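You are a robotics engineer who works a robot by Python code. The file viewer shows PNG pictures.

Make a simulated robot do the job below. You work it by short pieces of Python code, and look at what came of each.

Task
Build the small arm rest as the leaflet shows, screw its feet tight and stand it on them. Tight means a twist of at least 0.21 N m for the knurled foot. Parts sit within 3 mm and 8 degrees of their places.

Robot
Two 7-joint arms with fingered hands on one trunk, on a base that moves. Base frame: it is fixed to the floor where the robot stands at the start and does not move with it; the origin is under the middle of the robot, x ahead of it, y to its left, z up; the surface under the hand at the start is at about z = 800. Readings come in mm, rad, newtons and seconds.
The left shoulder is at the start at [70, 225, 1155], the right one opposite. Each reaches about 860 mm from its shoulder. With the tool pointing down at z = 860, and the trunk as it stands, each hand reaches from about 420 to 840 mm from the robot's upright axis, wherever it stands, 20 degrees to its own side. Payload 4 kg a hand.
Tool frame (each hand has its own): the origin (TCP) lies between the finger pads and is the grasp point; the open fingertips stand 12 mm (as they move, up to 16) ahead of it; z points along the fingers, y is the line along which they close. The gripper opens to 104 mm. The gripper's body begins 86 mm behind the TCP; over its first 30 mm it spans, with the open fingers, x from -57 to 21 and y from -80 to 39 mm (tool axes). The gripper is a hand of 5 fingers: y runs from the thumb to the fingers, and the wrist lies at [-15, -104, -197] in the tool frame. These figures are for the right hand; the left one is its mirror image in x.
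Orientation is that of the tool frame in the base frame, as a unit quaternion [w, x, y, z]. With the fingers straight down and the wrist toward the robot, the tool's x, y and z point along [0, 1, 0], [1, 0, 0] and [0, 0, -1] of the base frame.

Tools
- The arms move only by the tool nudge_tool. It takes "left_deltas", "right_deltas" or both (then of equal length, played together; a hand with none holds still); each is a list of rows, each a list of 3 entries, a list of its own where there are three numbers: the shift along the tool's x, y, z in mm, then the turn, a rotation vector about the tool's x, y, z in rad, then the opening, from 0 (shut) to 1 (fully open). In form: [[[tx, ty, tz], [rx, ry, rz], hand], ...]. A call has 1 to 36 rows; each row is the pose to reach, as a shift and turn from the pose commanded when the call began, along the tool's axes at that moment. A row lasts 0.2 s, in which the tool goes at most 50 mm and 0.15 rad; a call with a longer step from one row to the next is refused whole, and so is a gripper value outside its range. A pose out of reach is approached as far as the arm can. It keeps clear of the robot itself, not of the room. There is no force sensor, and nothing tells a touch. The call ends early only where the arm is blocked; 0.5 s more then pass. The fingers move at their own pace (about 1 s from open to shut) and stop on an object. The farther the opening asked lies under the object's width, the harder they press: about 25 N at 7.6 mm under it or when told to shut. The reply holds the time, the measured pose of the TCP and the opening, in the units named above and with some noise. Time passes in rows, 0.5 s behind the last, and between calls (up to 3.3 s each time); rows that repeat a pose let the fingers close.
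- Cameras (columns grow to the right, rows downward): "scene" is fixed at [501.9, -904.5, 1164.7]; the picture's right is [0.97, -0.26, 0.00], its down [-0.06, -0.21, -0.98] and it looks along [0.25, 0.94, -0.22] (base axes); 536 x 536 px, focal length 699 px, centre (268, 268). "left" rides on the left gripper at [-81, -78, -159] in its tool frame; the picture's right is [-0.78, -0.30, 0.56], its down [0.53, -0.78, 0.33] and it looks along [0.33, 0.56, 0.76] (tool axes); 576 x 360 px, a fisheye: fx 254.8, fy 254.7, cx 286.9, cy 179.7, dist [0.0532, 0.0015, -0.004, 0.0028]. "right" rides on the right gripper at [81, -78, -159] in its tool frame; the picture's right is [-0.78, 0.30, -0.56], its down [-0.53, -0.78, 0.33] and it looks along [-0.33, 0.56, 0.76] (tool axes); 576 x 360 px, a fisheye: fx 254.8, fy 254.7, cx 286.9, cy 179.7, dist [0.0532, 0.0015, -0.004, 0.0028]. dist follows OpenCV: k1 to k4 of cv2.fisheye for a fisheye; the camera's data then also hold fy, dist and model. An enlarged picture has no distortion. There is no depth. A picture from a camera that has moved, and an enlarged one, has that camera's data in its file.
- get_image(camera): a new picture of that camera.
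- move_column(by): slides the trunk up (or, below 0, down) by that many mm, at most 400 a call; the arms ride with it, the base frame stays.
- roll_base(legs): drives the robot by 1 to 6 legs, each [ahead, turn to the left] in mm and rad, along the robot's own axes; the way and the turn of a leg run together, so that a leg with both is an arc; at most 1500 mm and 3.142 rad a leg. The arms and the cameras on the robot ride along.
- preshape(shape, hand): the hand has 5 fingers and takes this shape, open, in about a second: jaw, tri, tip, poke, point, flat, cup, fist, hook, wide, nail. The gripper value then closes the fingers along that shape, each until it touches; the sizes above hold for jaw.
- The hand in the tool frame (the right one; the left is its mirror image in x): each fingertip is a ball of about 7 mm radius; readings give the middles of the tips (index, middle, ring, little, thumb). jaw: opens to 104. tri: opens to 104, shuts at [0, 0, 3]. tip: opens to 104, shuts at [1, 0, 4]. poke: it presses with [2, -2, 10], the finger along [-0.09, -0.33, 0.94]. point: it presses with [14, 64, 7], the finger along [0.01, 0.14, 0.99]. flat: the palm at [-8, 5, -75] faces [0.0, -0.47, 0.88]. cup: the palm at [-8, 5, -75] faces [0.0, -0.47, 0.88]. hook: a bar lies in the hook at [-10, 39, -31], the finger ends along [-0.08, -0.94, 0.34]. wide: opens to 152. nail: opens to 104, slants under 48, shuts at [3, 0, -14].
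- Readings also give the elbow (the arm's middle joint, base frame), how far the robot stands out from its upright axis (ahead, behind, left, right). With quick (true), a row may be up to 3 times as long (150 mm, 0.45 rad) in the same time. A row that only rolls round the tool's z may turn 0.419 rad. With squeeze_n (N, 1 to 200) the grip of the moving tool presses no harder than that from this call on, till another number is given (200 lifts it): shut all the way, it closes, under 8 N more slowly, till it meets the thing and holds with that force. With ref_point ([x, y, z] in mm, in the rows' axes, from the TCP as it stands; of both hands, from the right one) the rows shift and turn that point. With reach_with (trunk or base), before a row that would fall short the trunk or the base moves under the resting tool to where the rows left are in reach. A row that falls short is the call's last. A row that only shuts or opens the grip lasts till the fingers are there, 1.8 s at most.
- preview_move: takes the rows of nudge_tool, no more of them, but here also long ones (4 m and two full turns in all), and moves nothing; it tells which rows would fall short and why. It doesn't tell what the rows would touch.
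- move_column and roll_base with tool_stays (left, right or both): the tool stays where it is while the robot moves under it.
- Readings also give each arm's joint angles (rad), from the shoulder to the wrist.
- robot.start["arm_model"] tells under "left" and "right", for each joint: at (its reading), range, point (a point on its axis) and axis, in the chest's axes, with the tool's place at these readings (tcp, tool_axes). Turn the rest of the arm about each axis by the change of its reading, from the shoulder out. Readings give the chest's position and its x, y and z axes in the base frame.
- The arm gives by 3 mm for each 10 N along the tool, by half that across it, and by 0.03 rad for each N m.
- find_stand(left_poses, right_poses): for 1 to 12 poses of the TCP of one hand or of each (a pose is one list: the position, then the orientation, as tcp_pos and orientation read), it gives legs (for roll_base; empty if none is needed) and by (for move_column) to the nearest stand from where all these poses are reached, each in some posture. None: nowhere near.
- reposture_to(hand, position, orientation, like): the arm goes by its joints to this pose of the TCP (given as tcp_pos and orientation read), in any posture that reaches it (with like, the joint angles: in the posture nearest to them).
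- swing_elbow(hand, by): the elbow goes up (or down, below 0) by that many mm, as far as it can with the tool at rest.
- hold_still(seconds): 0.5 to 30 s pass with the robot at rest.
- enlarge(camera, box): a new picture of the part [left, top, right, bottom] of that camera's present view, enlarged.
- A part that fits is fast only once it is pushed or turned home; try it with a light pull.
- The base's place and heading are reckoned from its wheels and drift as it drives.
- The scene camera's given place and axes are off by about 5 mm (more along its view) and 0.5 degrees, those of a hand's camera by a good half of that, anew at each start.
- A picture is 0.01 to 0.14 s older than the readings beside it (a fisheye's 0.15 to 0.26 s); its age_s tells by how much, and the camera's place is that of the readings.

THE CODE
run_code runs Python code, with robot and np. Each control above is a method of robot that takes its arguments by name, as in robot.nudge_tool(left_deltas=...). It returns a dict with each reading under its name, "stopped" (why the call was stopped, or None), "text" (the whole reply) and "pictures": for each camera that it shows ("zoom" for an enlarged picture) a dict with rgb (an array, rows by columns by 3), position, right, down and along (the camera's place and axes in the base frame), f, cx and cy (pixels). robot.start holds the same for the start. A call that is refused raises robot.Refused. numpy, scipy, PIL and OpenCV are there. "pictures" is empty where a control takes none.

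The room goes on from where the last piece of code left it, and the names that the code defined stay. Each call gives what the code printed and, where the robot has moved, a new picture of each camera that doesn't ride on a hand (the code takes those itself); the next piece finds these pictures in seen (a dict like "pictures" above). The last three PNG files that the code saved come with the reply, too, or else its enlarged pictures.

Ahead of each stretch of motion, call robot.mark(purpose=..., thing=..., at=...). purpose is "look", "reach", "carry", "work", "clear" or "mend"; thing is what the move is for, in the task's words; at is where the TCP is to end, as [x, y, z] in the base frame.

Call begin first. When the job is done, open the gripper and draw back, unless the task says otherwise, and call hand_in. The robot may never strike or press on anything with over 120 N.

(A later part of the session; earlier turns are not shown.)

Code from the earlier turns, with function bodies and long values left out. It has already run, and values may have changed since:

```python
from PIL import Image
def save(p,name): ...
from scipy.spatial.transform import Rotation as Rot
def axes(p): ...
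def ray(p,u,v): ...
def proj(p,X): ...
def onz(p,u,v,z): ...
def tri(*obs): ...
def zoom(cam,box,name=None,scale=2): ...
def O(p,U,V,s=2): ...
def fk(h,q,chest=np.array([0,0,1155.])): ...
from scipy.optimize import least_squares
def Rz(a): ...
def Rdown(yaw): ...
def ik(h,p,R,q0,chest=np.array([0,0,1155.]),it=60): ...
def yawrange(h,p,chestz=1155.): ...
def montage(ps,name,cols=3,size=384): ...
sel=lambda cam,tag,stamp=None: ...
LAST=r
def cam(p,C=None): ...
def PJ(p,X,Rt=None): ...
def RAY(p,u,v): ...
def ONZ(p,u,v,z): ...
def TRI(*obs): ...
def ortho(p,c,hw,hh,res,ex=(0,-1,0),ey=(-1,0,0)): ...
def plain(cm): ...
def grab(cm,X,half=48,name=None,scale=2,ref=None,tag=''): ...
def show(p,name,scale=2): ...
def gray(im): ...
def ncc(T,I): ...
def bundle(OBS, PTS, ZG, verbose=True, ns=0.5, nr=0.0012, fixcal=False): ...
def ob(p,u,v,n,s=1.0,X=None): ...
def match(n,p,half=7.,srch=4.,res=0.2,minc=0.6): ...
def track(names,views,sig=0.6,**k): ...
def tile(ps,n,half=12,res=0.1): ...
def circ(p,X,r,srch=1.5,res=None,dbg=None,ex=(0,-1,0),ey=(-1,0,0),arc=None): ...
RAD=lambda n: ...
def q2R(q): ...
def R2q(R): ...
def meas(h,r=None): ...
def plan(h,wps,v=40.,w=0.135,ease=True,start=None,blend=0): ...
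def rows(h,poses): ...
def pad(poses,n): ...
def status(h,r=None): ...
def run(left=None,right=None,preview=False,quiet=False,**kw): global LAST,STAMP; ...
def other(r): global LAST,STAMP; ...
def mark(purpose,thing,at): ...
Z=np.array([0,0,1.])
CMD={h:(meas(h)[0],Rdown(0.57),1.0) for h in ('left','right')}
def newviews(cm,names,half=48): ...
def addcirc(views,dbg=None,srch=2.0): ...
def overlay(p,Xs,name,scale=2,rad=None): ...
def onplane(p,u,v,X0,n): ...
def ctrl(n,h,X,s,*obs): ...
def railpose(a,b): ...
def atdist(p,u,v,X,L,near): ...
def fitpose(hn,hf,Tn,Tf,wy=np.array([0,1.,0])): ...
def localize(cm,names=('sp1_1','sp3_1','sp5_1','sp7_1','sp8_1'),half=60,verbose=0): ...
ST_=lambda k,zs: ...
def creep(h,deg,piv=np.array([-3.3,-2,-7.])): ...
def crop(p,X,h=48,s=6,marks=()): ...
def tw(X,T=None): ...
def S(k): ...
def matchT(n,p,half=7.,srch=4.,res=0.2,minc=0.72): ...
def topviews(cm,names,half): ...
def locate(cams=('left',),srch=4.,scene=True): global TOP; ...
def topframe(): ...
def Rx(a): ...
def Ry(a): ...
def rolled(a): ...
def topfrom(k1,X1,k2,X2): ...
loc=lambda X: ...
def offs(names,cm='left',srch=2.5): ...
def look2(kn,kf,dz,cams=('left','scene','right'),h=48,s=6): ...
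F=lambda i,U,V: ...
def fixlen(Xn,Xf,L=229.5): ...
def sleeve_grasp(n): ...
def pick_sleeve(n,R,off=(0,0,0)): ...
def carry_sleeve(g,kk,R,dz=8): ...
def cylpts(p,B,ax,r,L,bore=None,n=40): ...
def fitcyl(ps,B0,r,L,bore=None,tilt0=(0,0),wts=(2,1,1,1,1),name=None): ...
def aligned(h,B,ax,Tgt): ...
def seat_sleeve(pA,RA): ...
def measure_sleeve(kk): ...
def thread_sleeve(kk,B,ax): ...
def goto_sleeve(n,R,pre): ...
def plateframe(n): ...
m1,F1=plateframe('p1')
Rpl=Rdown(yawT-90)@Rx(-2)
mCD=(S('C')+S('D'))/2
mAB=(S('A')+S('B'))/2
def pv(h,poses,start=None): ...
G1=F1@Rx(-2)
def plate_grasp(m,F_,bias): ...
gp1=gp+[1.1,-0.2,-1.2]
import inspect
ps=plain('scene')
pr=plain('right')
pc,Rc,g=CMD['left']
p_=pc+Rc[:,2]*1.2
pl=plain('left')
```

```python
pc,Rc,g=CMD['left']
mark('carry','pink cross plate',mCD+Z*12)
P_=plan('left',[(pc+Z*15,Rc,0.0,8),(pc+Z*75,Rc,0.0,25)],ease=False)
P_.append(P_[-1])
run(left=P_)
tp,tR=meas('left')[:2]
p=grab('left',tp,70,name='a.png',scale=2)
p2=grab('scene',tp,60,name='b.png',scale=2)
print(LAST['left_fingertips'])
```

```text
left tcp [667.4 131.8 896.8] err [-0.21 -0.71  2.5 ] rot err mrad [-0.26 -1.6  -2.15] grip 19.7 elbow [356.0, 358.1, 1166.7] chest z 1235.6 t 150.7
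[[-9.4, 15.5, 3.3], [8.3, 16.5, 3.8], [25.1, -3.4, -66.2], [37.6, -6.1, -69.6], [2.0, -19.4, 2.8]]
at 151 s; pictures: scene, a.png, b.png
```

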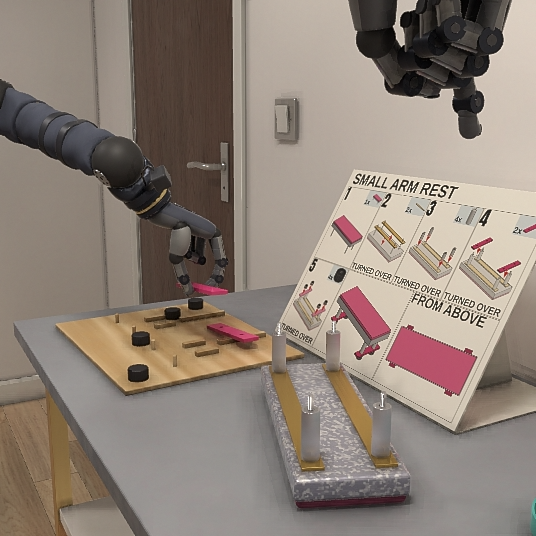

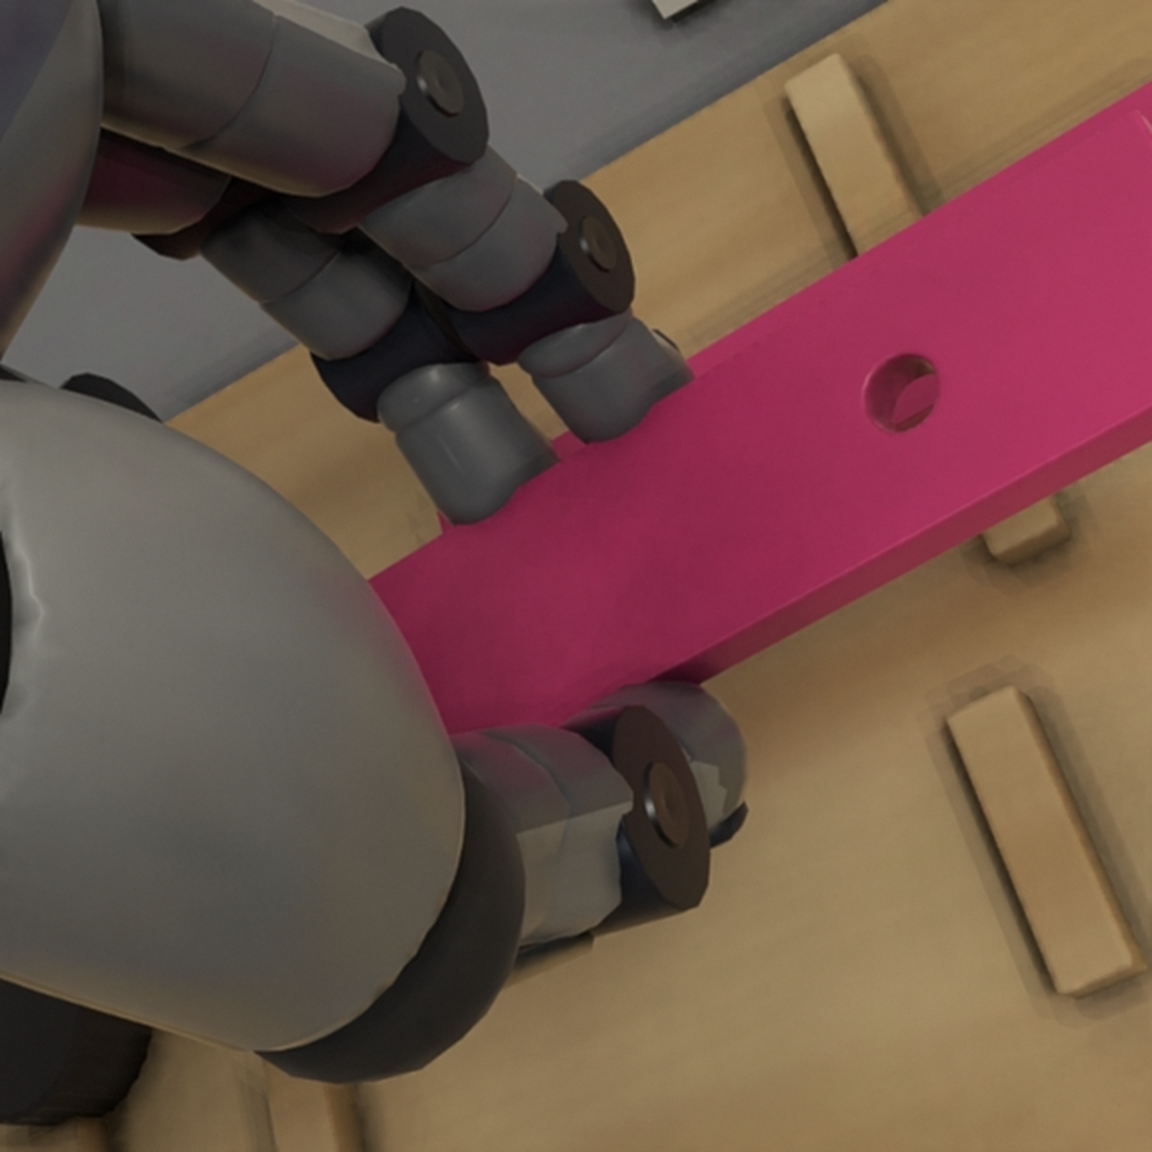

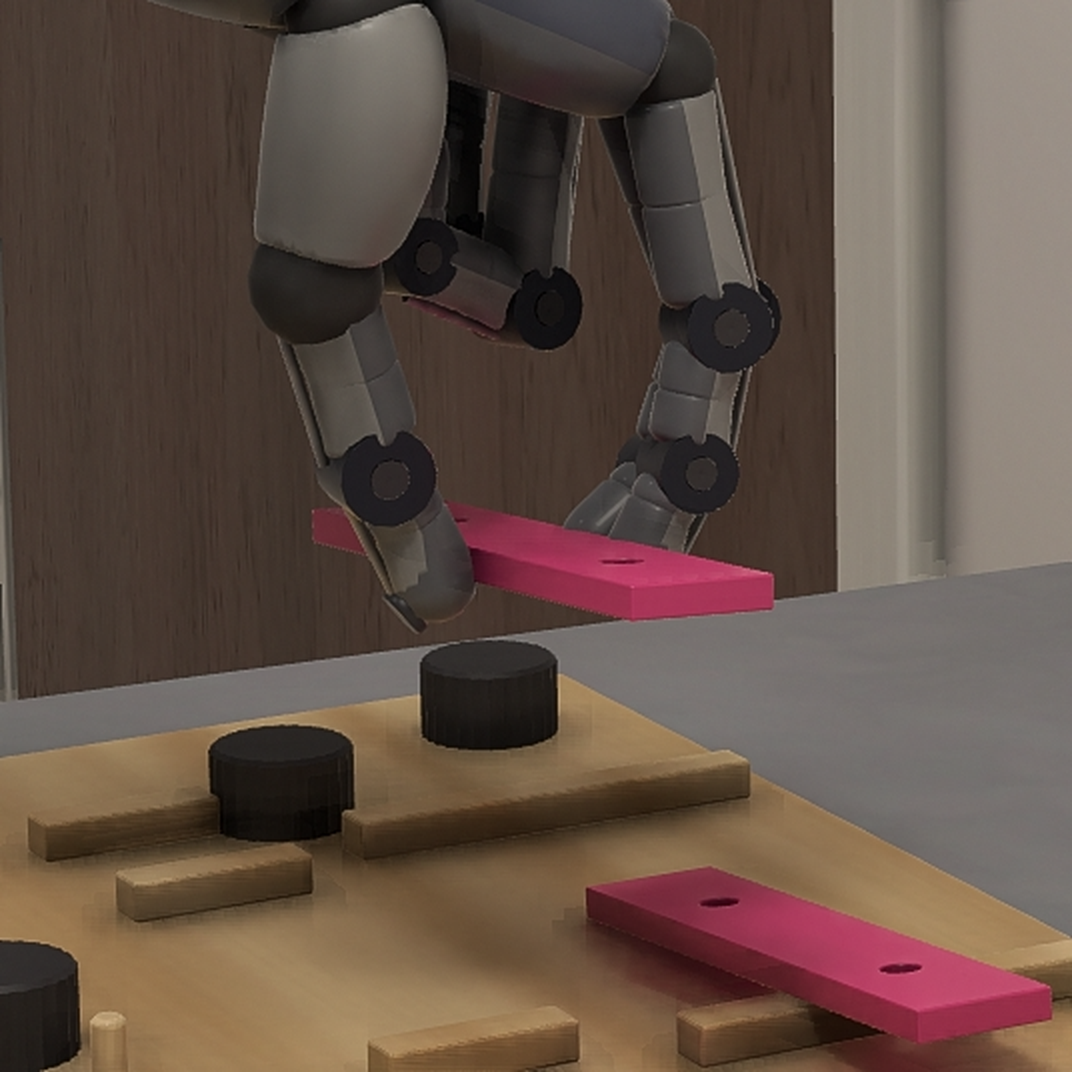

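```python
Xn=TRI(O(p,902,392),O(p2,620,561)); print(Xn)
Xn=Xn[0] if isinstance(Xn,tuple) else Xn
print('near hole in hand',tR.T@(Xn-tp))
def fitplate(obs,m0,F0,prior=0.02):
    # obs: list of (kind,local point / local line (p,q), (pic,u,v))
    def res(x):
        Fm=Rot.from_rotvec(x[3:6]).as_matrix()@F0; m=m0+x[:3]; out=[]
        for kind,L,(pp_,u,v) in obs:
            d=RAY(pp_,u,v); 
            if isinstance(d,tuple): o,d=d
            else: o=np.array(pp_['position'])
            d=d/np.linalg.norm(d)
            if kind=='p':
                X=m+Fm@np.array(L,float); e=(X-o)-d*((X-o)@d); out+=list(e)
            else:
                A=m+Fm@np.array(L[0],float); B_=m+Fm@np.array(L[1],float); t=(B_-A)/np.linalg.norm(B_-A); n_=np.cross(t,d); n_/=np.linalg.norm(n_); out.append((A-o)@n_)
        return np.r_[out,x[:3]*prior,x[3:6]*prior*50]
    s=least_squares(res,np.zeros(6)); x=s.x
    return m0+x[:3],Rot.from_rotvec(x[3:6]).as_matrix()@F0,np.round(s.fun[:-6],2)
print(RAY(p,100,100))
```

```text
(array([674.59,  95.77, 901.67]), array([0.11, 0.11]))
near hole in hand [-36.76  -4.44  -1.56]
(array([ 608.44,   44.33, 1057.59]), array([ 0.47,  0.58, -0.67]))
at 151 s; pictures: none, as the robot has not moved
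```

```python
HN,HF=(-34.9,0,0),(34.9,0,0)
obs=[('p',HN,O(p,902,392)),('p',HN,O(p2,620,561)),('p',(-64,-12.5,0),O(p2,632,588)),('p',(-64,12.5,0),O(p2,773,572)),('p',(64,-12.5,0),O(p2,313,511)),
     ('l',((0,12.5,0),(10,12.5,0)),O(p,372,580)),('l',((0,12.5,0),(10,12.5,0)),O(p,760,320)),
     ('l',((0,-12.5,6),(10,-12.5,6)),O(p,720,674)),('l',((0,-12.5,6),(10,-12.5,6)),O(p,1145,447))]
m,Fm,e=fitplate(obs,tp,tR)
mh,Fh=tR.T@(m-tp),tR.T@Fm
print(mh,np.degrees(Rot.from_matrix(Fh).as_rotvec()),e)
def platetarget(kn,kf,dz):
    A=S(kf)-S(kn); A/=np.linalg.norm(A); Fw=np.c_[A,np.cross(-Z,A),-Z]
    R=Fw@Fh.T; return (S(kn)+S(kf))/2+dz*Z-R@mh,R
pT,RT=platetarget('C','D',6+9)
print(pT,RT)
pc,Rc,g=CMD['left']
P_=plan('left',[(np.array([700,-20,950.]),Rdown(-25),0.0),(pT+np.array([-5,40,25.]),RT,0.0),(pT,RT,0.0,12)],v=45,blend=30)
print(len(P_)); run(left=P_,preview=True)
```

```text
[-1.9  -3.37 -0.95] [ 2.39 -0.93  1.33] [ 0.11  0.03  0.06  0.35 -0.05  0.05  0.19 -0.09 -0.21 -0.46  0.18  0.33 -0.02  0.01  0.04 -0.25  1.37 -0.23 -0.59]
[ 735.22 -325.66  914.68] [[ 0.99 -0.11  0.01]
 [-0.11 -0.99 -0.04]
 [ 0.02  0.04 -1.  ]]
20
20 rows: every row is in reach
left fingertips at the last pose, as now bent (base frame): [[724.0, -341.0, 913.0], [741.0, -344.0, 913.0], [760.0, -321.0, 982.0], [772.0, -321.0, 986.0], [738.0, -307.0, 912.0]]
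at 151 s; pictures: scene
```

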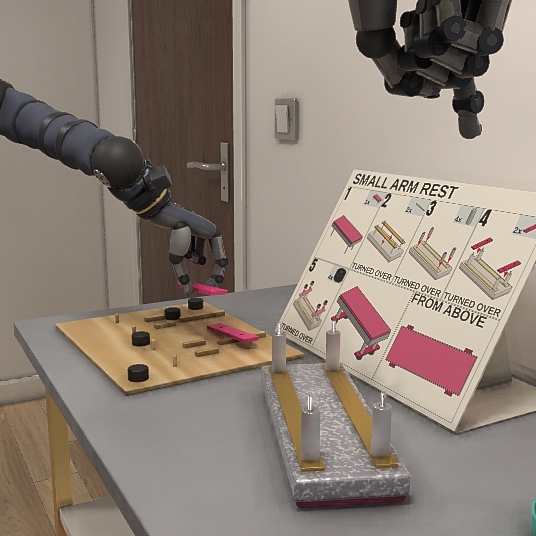

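```python
P_.append(P_[-1])
mark('carry','pink cross plate',pT)
run(left=P_)
locate(('left','right'))
tp,tR=meas('left')[:2]
cr,ims=look2('C','D',15)
montage(ims,'m.png',2,576)
pl=plain('left'); Image.fromarray(pl['rgb']).resize((1152,720),Image.LANCZOS).save('l.png')
print(S('C'),S('D'),tp+tR@(mh+Fh@np.array(HN)),tp+tR@(mh+Fh@np.array(HF)))
```

```text
left tcp [ 734.9 -325.4  916.6] err [-0.32  0.26  1.92] rot err mrad [0.86 3.47 3.22] grip 19.5 elbow [528.2, -11.2, 1150.5] chest z 1234.2 t 155.2
top [28.26  1.37 40.48] n {'scene': 14, 'left': 9, 'right': 56} rms 0.37 cam [-0.76 -1.71  0.25 -2.35  0.92 -0.31 -0.   -0.13  0.14 -0.04 -0.21  0.94]
[ 699.12 -317.42  900.47] [ 768.3  -326.65  900.47] [ 698.76 -317.31  917.51] [ 767.97 -326.31  917.27]
at 155 s; pictures: scene, m.png, l.png
```

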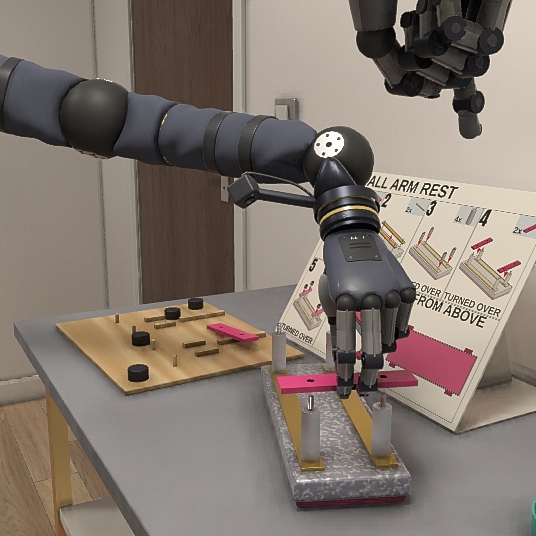

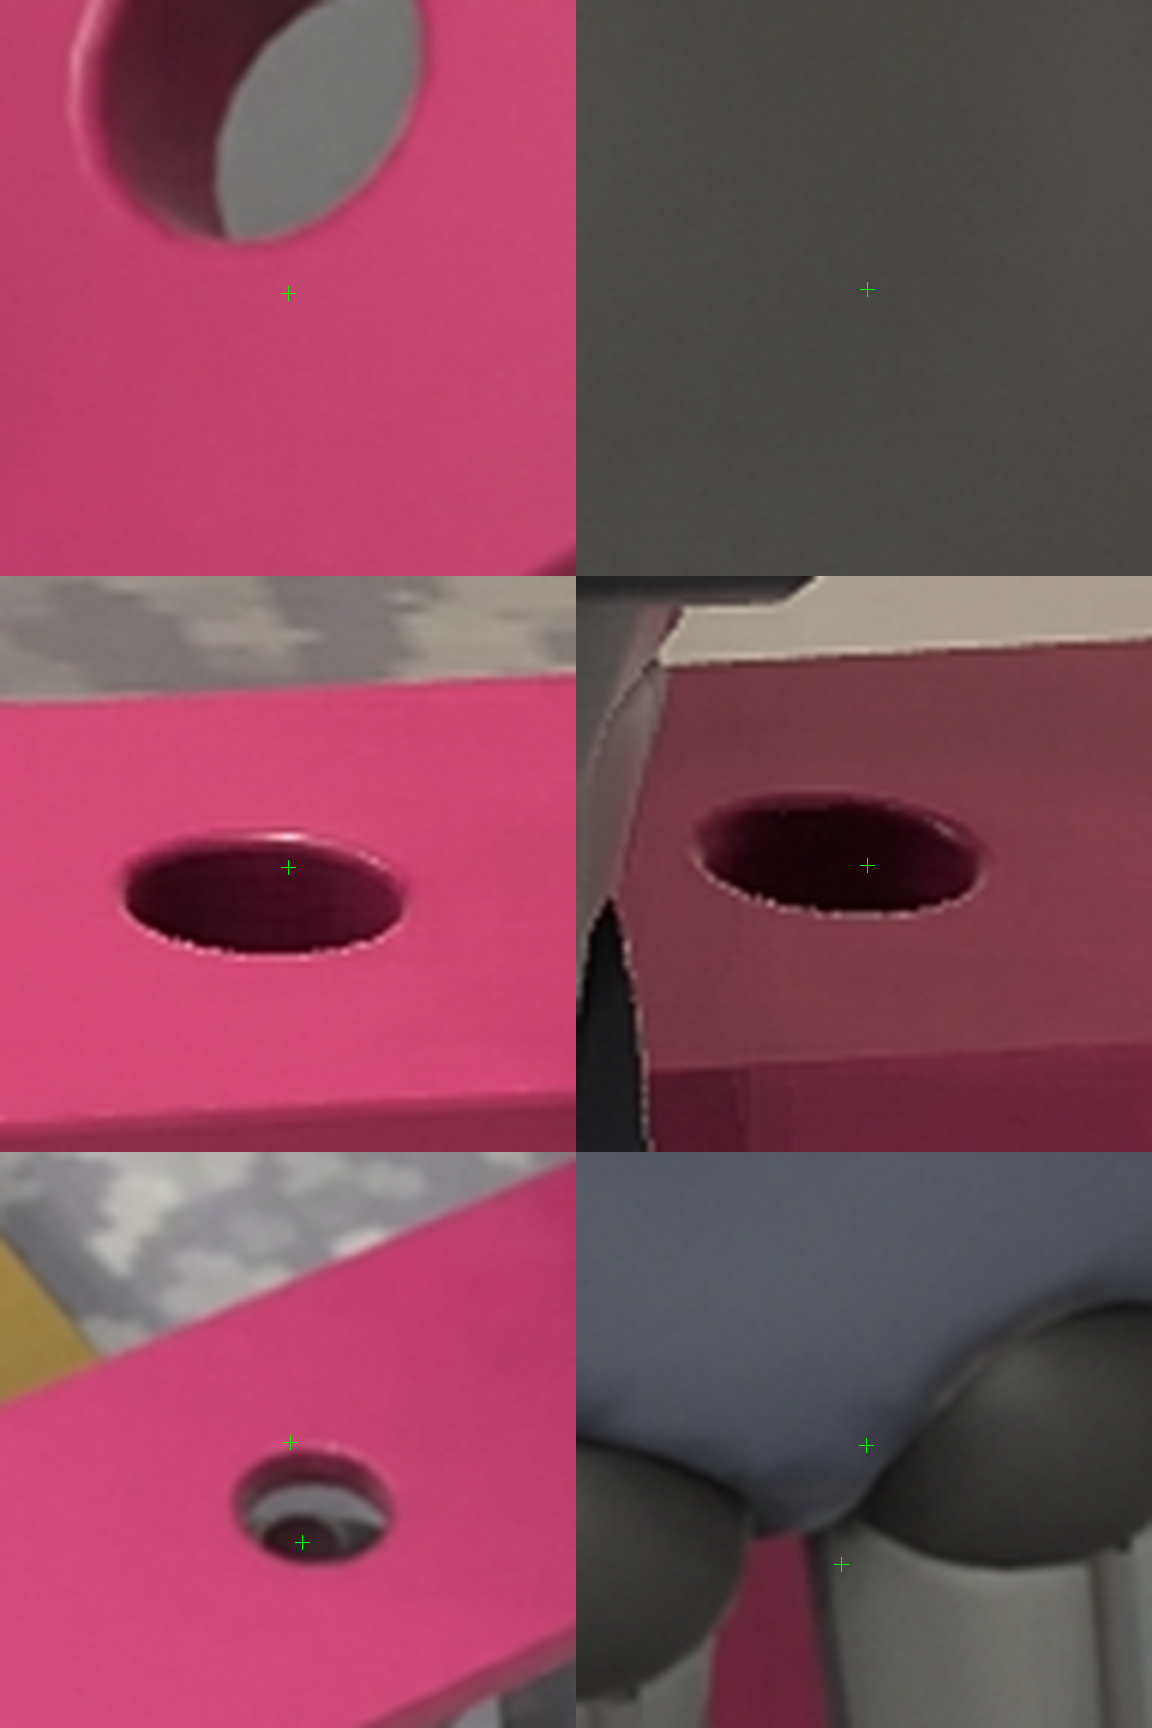

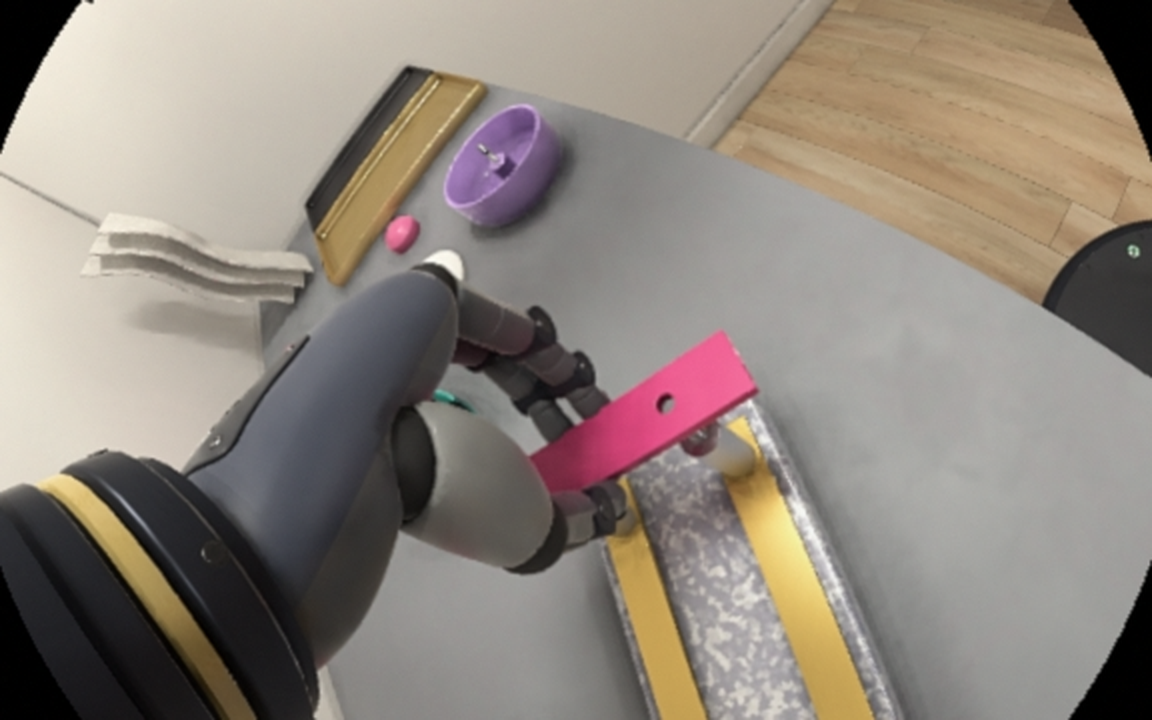

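```python
Xm=(S('C')+S('D'))/2+17*Z
pL=grab('left',Xm+np.array([-25,0,0]),60,name='a.png',scale=2)
pS=grab('scene',Xm,80,name='b.png',scale=2)
pR_=grab('right',Xm,32,name='c.png',scale=2)
print(LAST['left_fingertips'])
```

```text
[[-9.4, 15.5, 3.3], [9.2, 17.9, 4.3], [25.1, -3.4, -66.2], [37.6, -6.1, -69.6], [0.0, -20.1, 3.3]]
at 155 s; pictures: a.png, b.png, c.png
```

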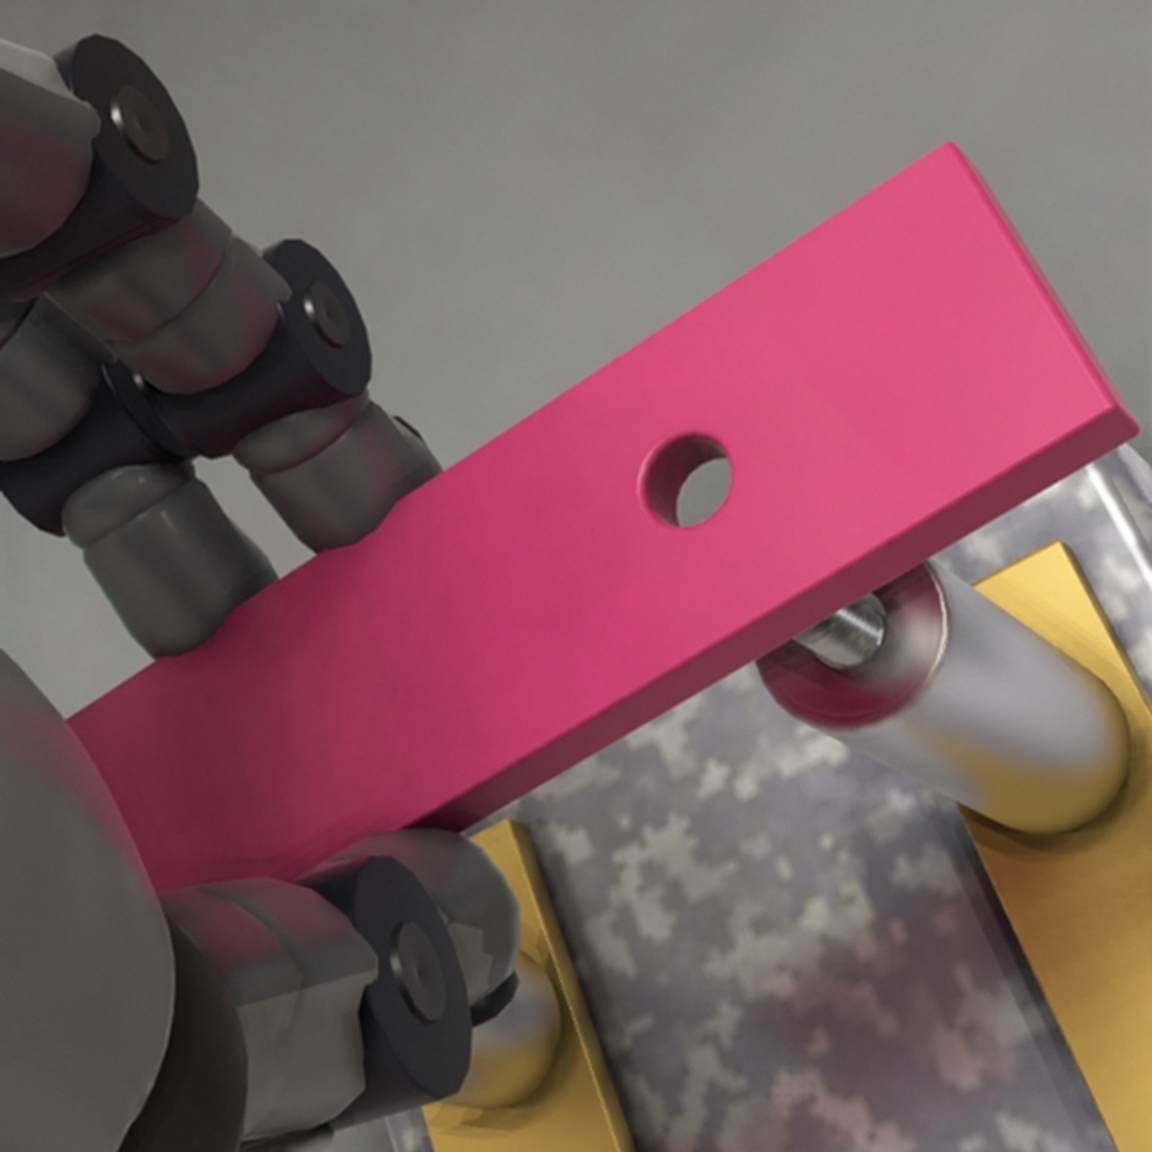

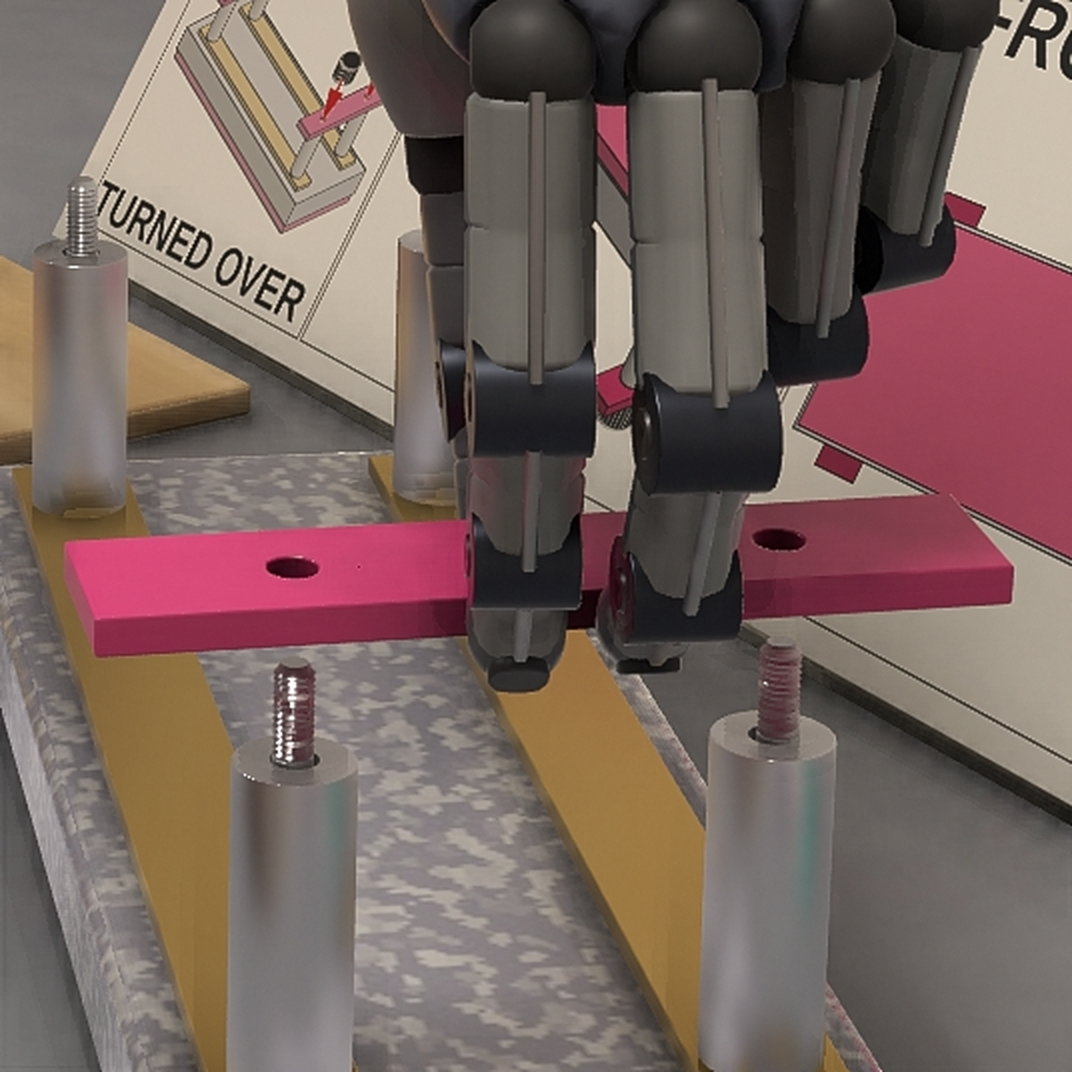

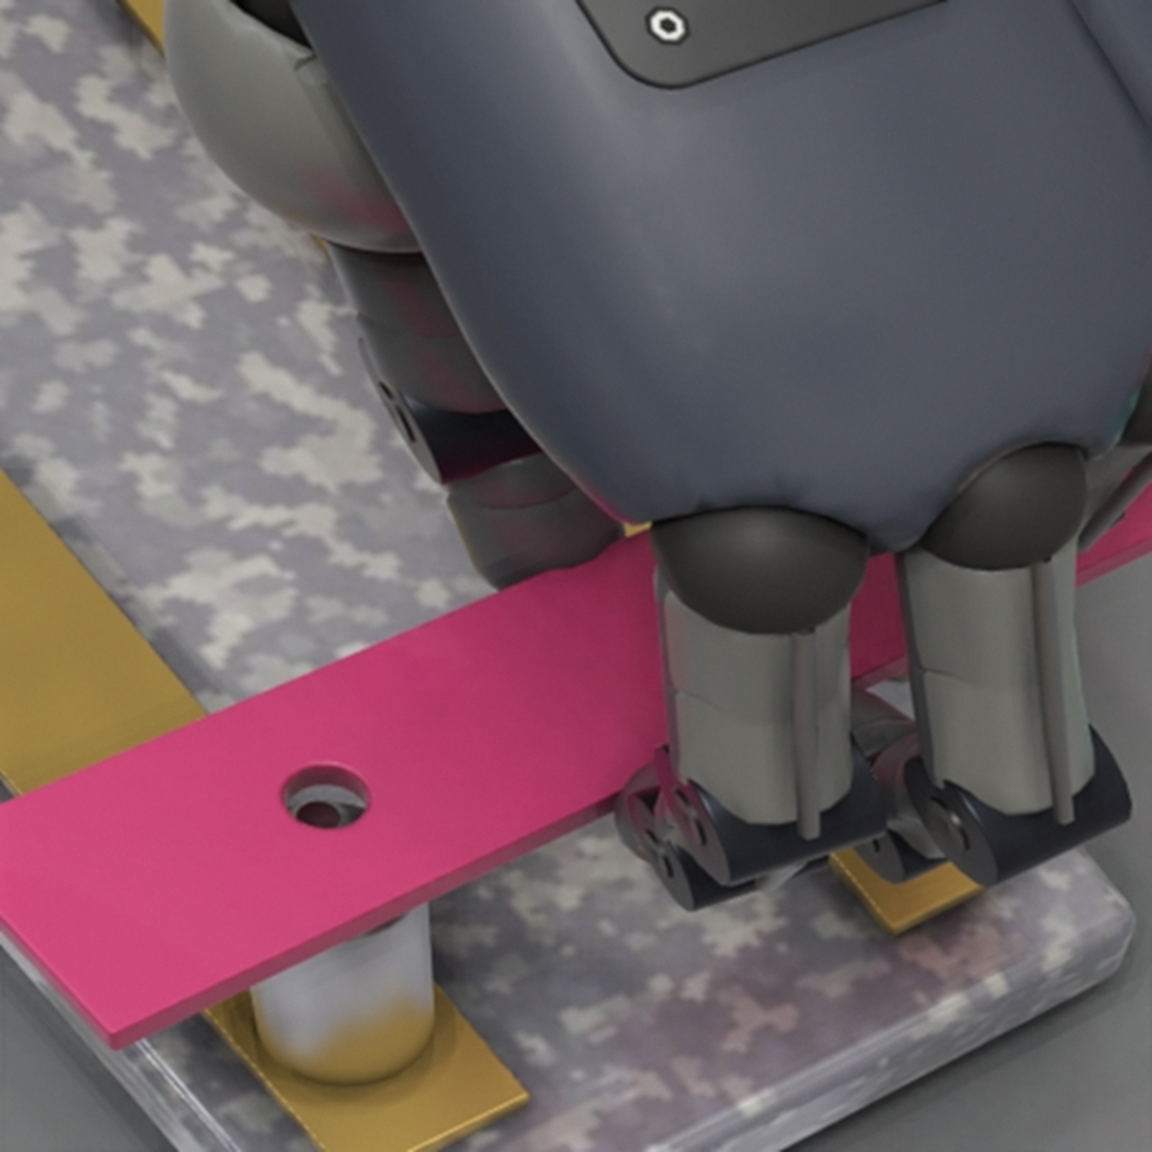

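```python
def mkobs(Lh,Wh,raw):
    out=[]
    for kind,key,o in raw:
        if kind=='h': out.append(('p',(key*34.9,0,0),o))
        elif kind=='c': out.append(('p',(key[0]*Lh,key[1]*Wh,key[2]),o))
        else: out.append(('l',((0,key[0]*Wh,key[1]),(10,key[0]*Wh,key[1])),o))
    return out
raw=[('h',-1,O(pL,686,480)),('c',(-1,1,0),O(pL,950,143)),('c',(-1,-1,0),O(pL,1116,405)),('c',(-1,-1,6),O(pL,1138,431)),
 ('e',(1,0),O(pL,68,718)),('e',(1,0),O(pL,445,468)),('e',(-1,6),O(pL,470,830)),('e',(-1,6),O(pL,760,655)),
 ('h',-1,O(pS,293,567)),('h',1,O(pS,779,539)),('c',(-1,-1,0),O(pS,65,543)),('c',(-1,1,0),O(pS,95,620)),('c',(1,-1,0),O(pS,950,494)),('c',(1,1,0),O(pS,1013,567)),('c',(-1,1,6),O(pS,95,657)),('c',(1,1,6),O(pS,1012,602)),
 ('h',-1,O(pR_,325,795)),('c',(-1,1,0),O(pR_,112,1033)),('e',(-1,0),O(pR_,0,803)),('e',(-1,0),O(pR_,495,592)),('e',(1,6),O(pR_,620,806)),('e',(1,6),O(pR_,1152,553))]
for Lh,Wh in [(64,12.5),(64,13),(63.7,12.7),(64.3,12.7)]:
    m,Fm,e=fitplate(mkobs(Lh,Wh,raw),tp,tR); print(Lh,Wh,np.sqrt((e**2).mean()),m+Fm@HN-S('C'),m+Fm@HF-S('D'))
print(e)
print(TRI(O(pL,686,480),O(pS,293,567),O(pR_,325,795)))
print('stud C',TRI(O(pS,293,663),O(pR_,320,815)),S('C'))
print(PJ(pS,S('C'))*2,PJ(pS,S('D'))*2,PJ(pS,S('A'))*2,PJ(pR_,S('C'))*2, PJ(pL,S('C')-14.2*Z)*2)
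mh,Fh=tR.T@(m-tp),tR.T@Fm
print(mh,np.degrees(Rot.from_matrix(Fh).as_rotvec()))
```

```text
64 12.5 0.3224717041850339 [-2.28 -4.14 15.99] [-2.06 -2.31 16.37]
64 13 0.3180974693391948 [-2.29 -4.16 16.04] [-2.04 -2.09 16.32]
63.7 12.7 0.4050703642578657 [-2.4  -4.15 16.01] [-2.18 -2.35 16.44]
64.3 12.7 0.21011425463304484 [-2.17 -4.15 16.  ] [-1.92 -2.08 16.26]
[-0.09 -0.07  0.02  0.16 -0.07  0.05  0.42 -0.12  0.08  0.26  0.24 -0.09 -0.28  0.11 -0.48 -0.02 -0.23  0.02 -0.14 -0.13  0.01 -0.13  0.29 -0.09 -0.02  0.3
 -0.    0.19 -0.22  0.14  0.07 -0.3   0.27  0.26  0.2  -0.19 -0.3  -0.57  0.12 -0.38 -0.11  0.02 -0.02  0.09  0.38  0.15 -0.   -0.16 -0.01  0.13]
(array([ 697.09, -321.53,  916.51]), array([0.09, 0.12, 0.07]))
stud C (array([ 699.03, -317.31,  900.48]), array([0.21, 0.21])) [ 699.12 -317.42  900.47]
[295.33 663.08] [780.29 641.33] [ 83.17 179.94] [319.38 816.05] [848.31 632.76]
[-3.25  0.09 -0.04] [ 4.31 -0.48 -0.17]
at 155 s; pictures: none, as the robot has not moved
```

```python
def platecorr(m,Fm,kn,kf,dz,level=1.0):
    A=S(kf)-S(kn); A/=np.linalg.norm(A); Fw=np.c_[A,np.cross(-Z,A),-Z]
    dR=Fw@Fm.T; rv=Rot.from_matrix(dR).as_rotvec(); rv=rv-(1-level)*A*(rv@A); dR=Rot.from_rotvec(rv).as_matrix()
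    pc,Rc,g=CMD['left']; T_=(S(kn)+S(kf))/2+dz*Z
    print('corr deg',np.degrees(rv),'shift',T_-m)
    return T_+dR@(pc-m),dR@Rc
m,Fm,e=fitplate(mkobs(64.3,12.7,raw),tp,tR)
pT,RT=platecorr(m,Fm,'C','D',8.5)
pc,Rc,g=CMD['left']
mid=pT.copy(); mid[2]=(pc[2]+pT[2])/2+1
run(left=[(mid,RT,0.0),(pT,RT,0.0),(pT,RT,0.0)])
locate(('left','right'))
tp,tR=meas('left')[:2]
Xm=(S('C')+S('D'))/2+8*Z
pL=grab('left',Xm+np.array([-25,0,0]),60,name='a.png',scale=2)
pS=grab('scene',Xm,80,name='b.png',scale=2)
pR_=grab('right',Xm,32,name='c.png',scale=2)
```

```text
corr deg [-1.9   0.44 -1.71] shift [ 2.05  3.11 -7.63]
left tcp [ 735.5 -322.5  907.4] err [-1.74  0.21  0.36] rot err mrad [-3.37  3.19  0.63] grip 20.1 elbow [522.1, -19.5, 1145.2] chest z 1234.2 t 155.9
top [28.26  1.36 40.3 ] n {'scene': 14, 'left': 8, 'right': 55} rms 0.53 cam [-0.1  -0.86  2.62 -3.05 -0.28  1.51 -0.02 -0.03  0.15  0.24 -0.12  0.89]
at 156 s; pictures: scene, a.png, b.png, c.png
```

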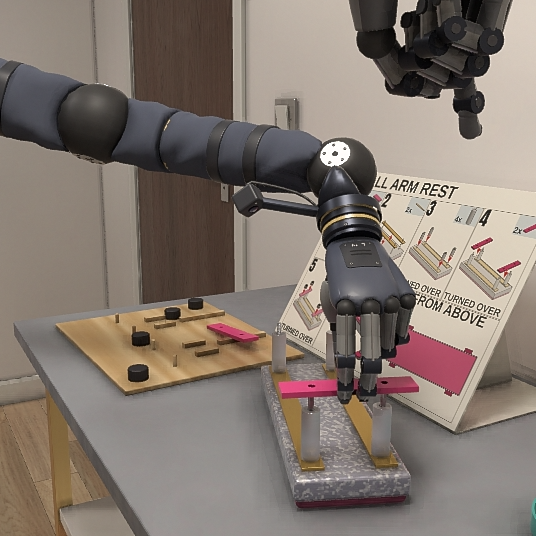

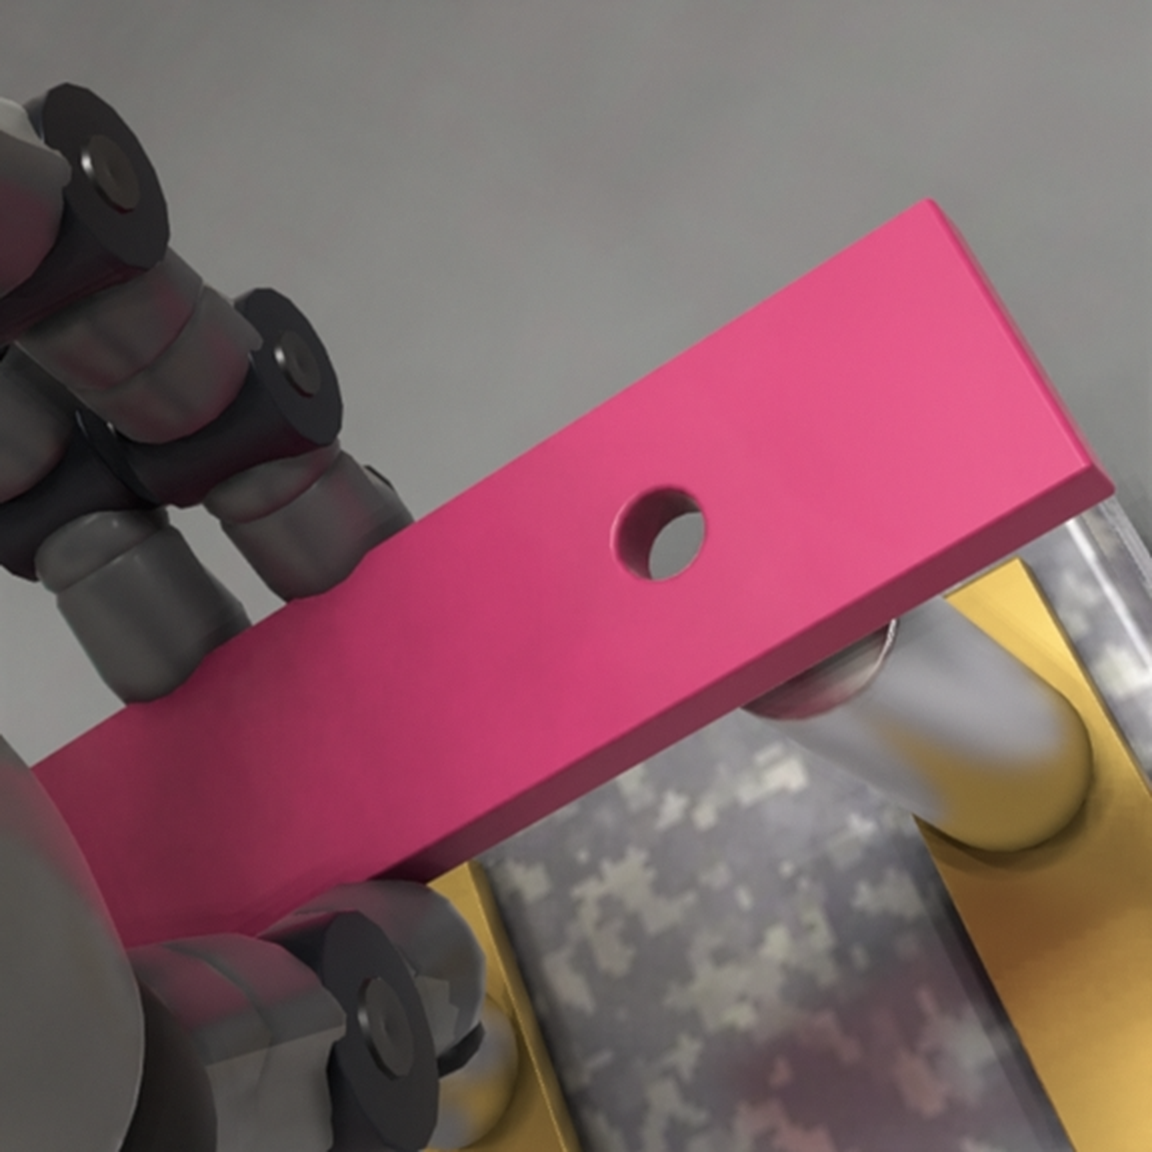

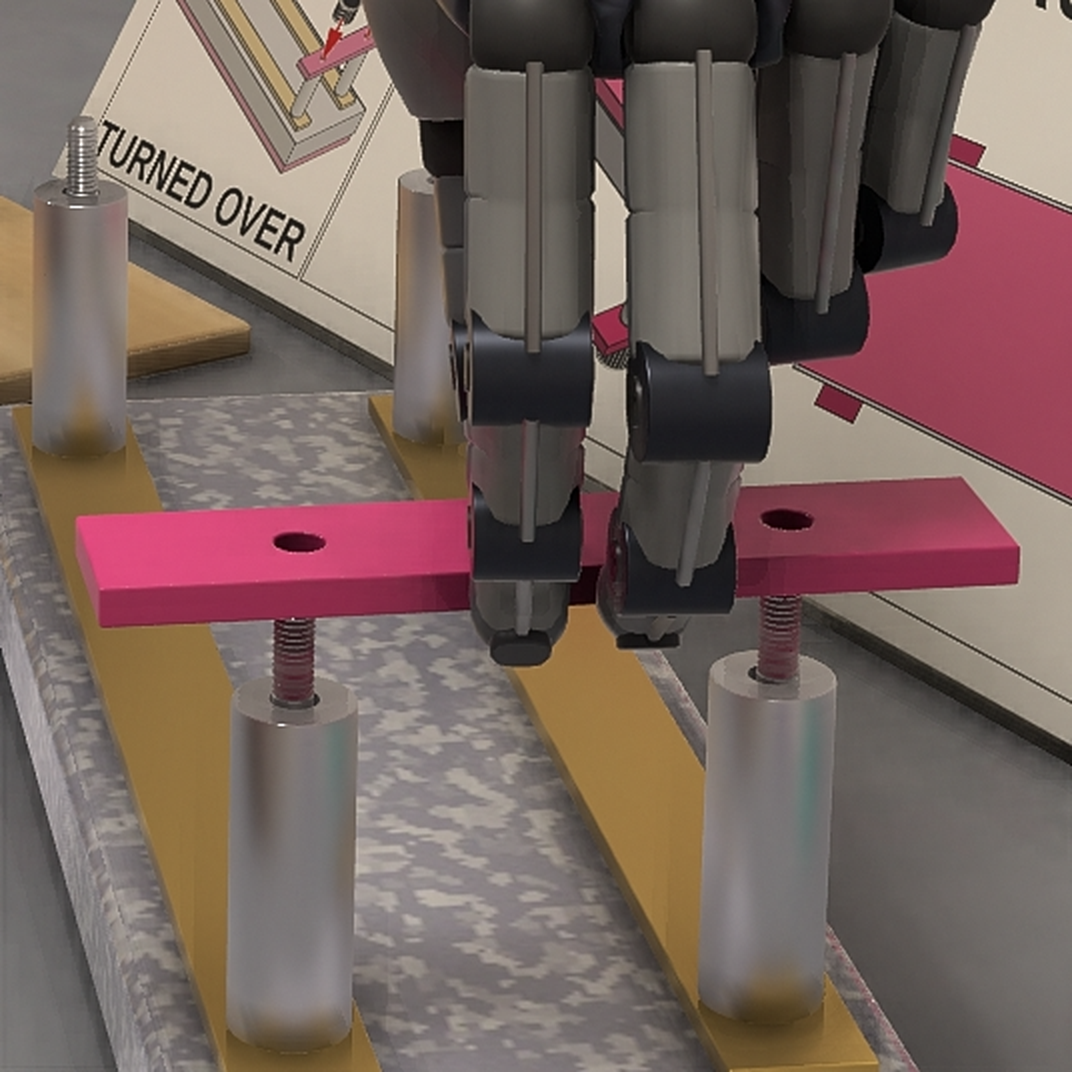

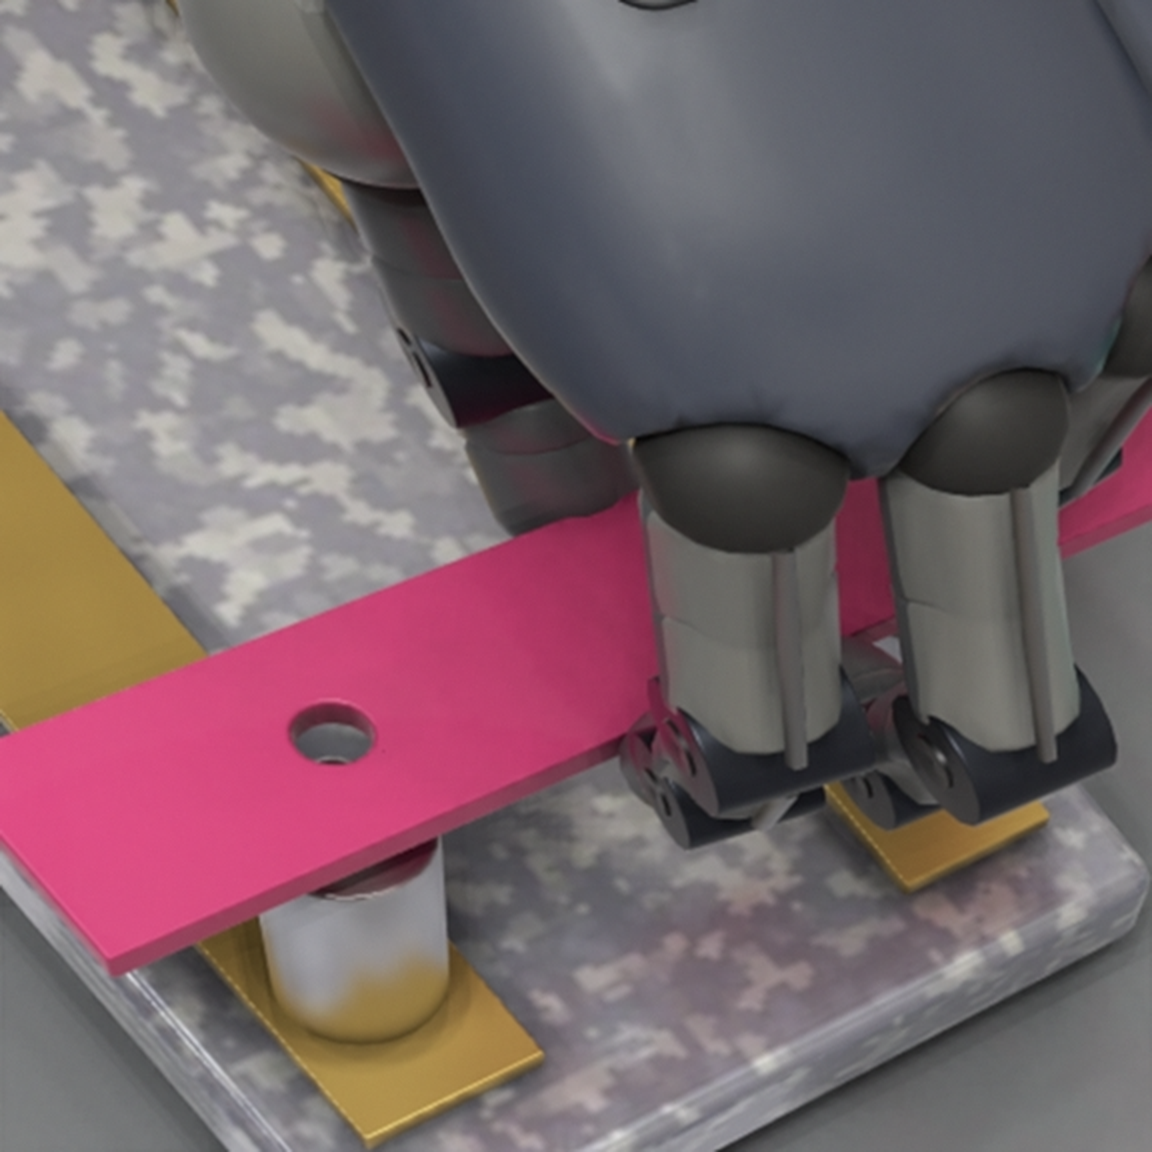

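```python
raw=[('h',-1,O(pL,659,533)),('c',(-1,1,0),O(pL,930,198)),('c',(-1,-1,0),O(pL,1092,463)),('c',(-1,-1,6),O(pL,1115,490)),
 ('e',(1,0),O(pL,34,767)),('e',(1,0),O(pL,415,521)),('e',(-1,6),O(pL,470,861)),('e',(-1,6),O(pL,742,706)),
 ('h',-1,O(pS,300,541)),('h',1,O(pS,787,519)),('c',(-1,-1,0),O(pS,77,517)),('c',(-1,1,0),O(pS,100,590)),('c',(1,-1,0),O(pS,962,477)),('c',(1,1,0),O(pS,1019,547)),('c',(-1,1,6),O(pS,100,627)),('c',(1,1,6),O(pS,1018,582)),
 ('h',-1,O(pR_,332,733)),('c',(-1,1,0),O(pR_,110,960)),('e',(-1,0),O(pR_,0,737)),('e',(-1,0),O(pR_,510,535)),('e',(1,6),O(pR_,622,752)),('e',(1,6),O(pR_,1152,521))]
for sel in (raw,raw[8:]):
    m,Fm,e=fitplate(mkobs(64.3,12.7,sel),tp,tR); print(np.sqrt((e**2).mean()),m+Fm@HN-S('C'),m+Fm@HF-S('D'),Fm[2])
```

```text
0.2857166428474197 [0.44 0.29 9.23] [ 0.4  -0.04  9.57] [ 0.   -0.01 -1.  ]
0.24811643376826606 [0.74 0.82 8.74] [0.68 0.32 9.25] [ 0.01 -0.01 -1.  ]
at 156 s; pictures: none, as the robot has not moved
```

```python
pc,Rc,g=CMD['left']
d_=np.array([-0.55,-0.35,0])
run(left=[(pc+d_-Z*z_,Rc,0.0) for z_ in (1.5,3.5,5.5,7.5,9,9)])
tp,tR=meas('left')[:2]
Xm=(S('C')+S('D'))/2
pL=grab('left',Xm+np.array([-25,0,0]),60,name='a.png',scale=2)
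pS=grab('scene',Xm,80,name='b.png',scale=2)
```

```text
left tcp [ 737.4 -322.8  900.3] err [0.71 0.26 2.26] rot err mrad [-3.37  3.19  0.63] grip 19.3 elbow [521.7, -22.4, 1141.2] chest z 1234.2 t 157.2
at 157 s; pictures: scene, a.png, b.png
```

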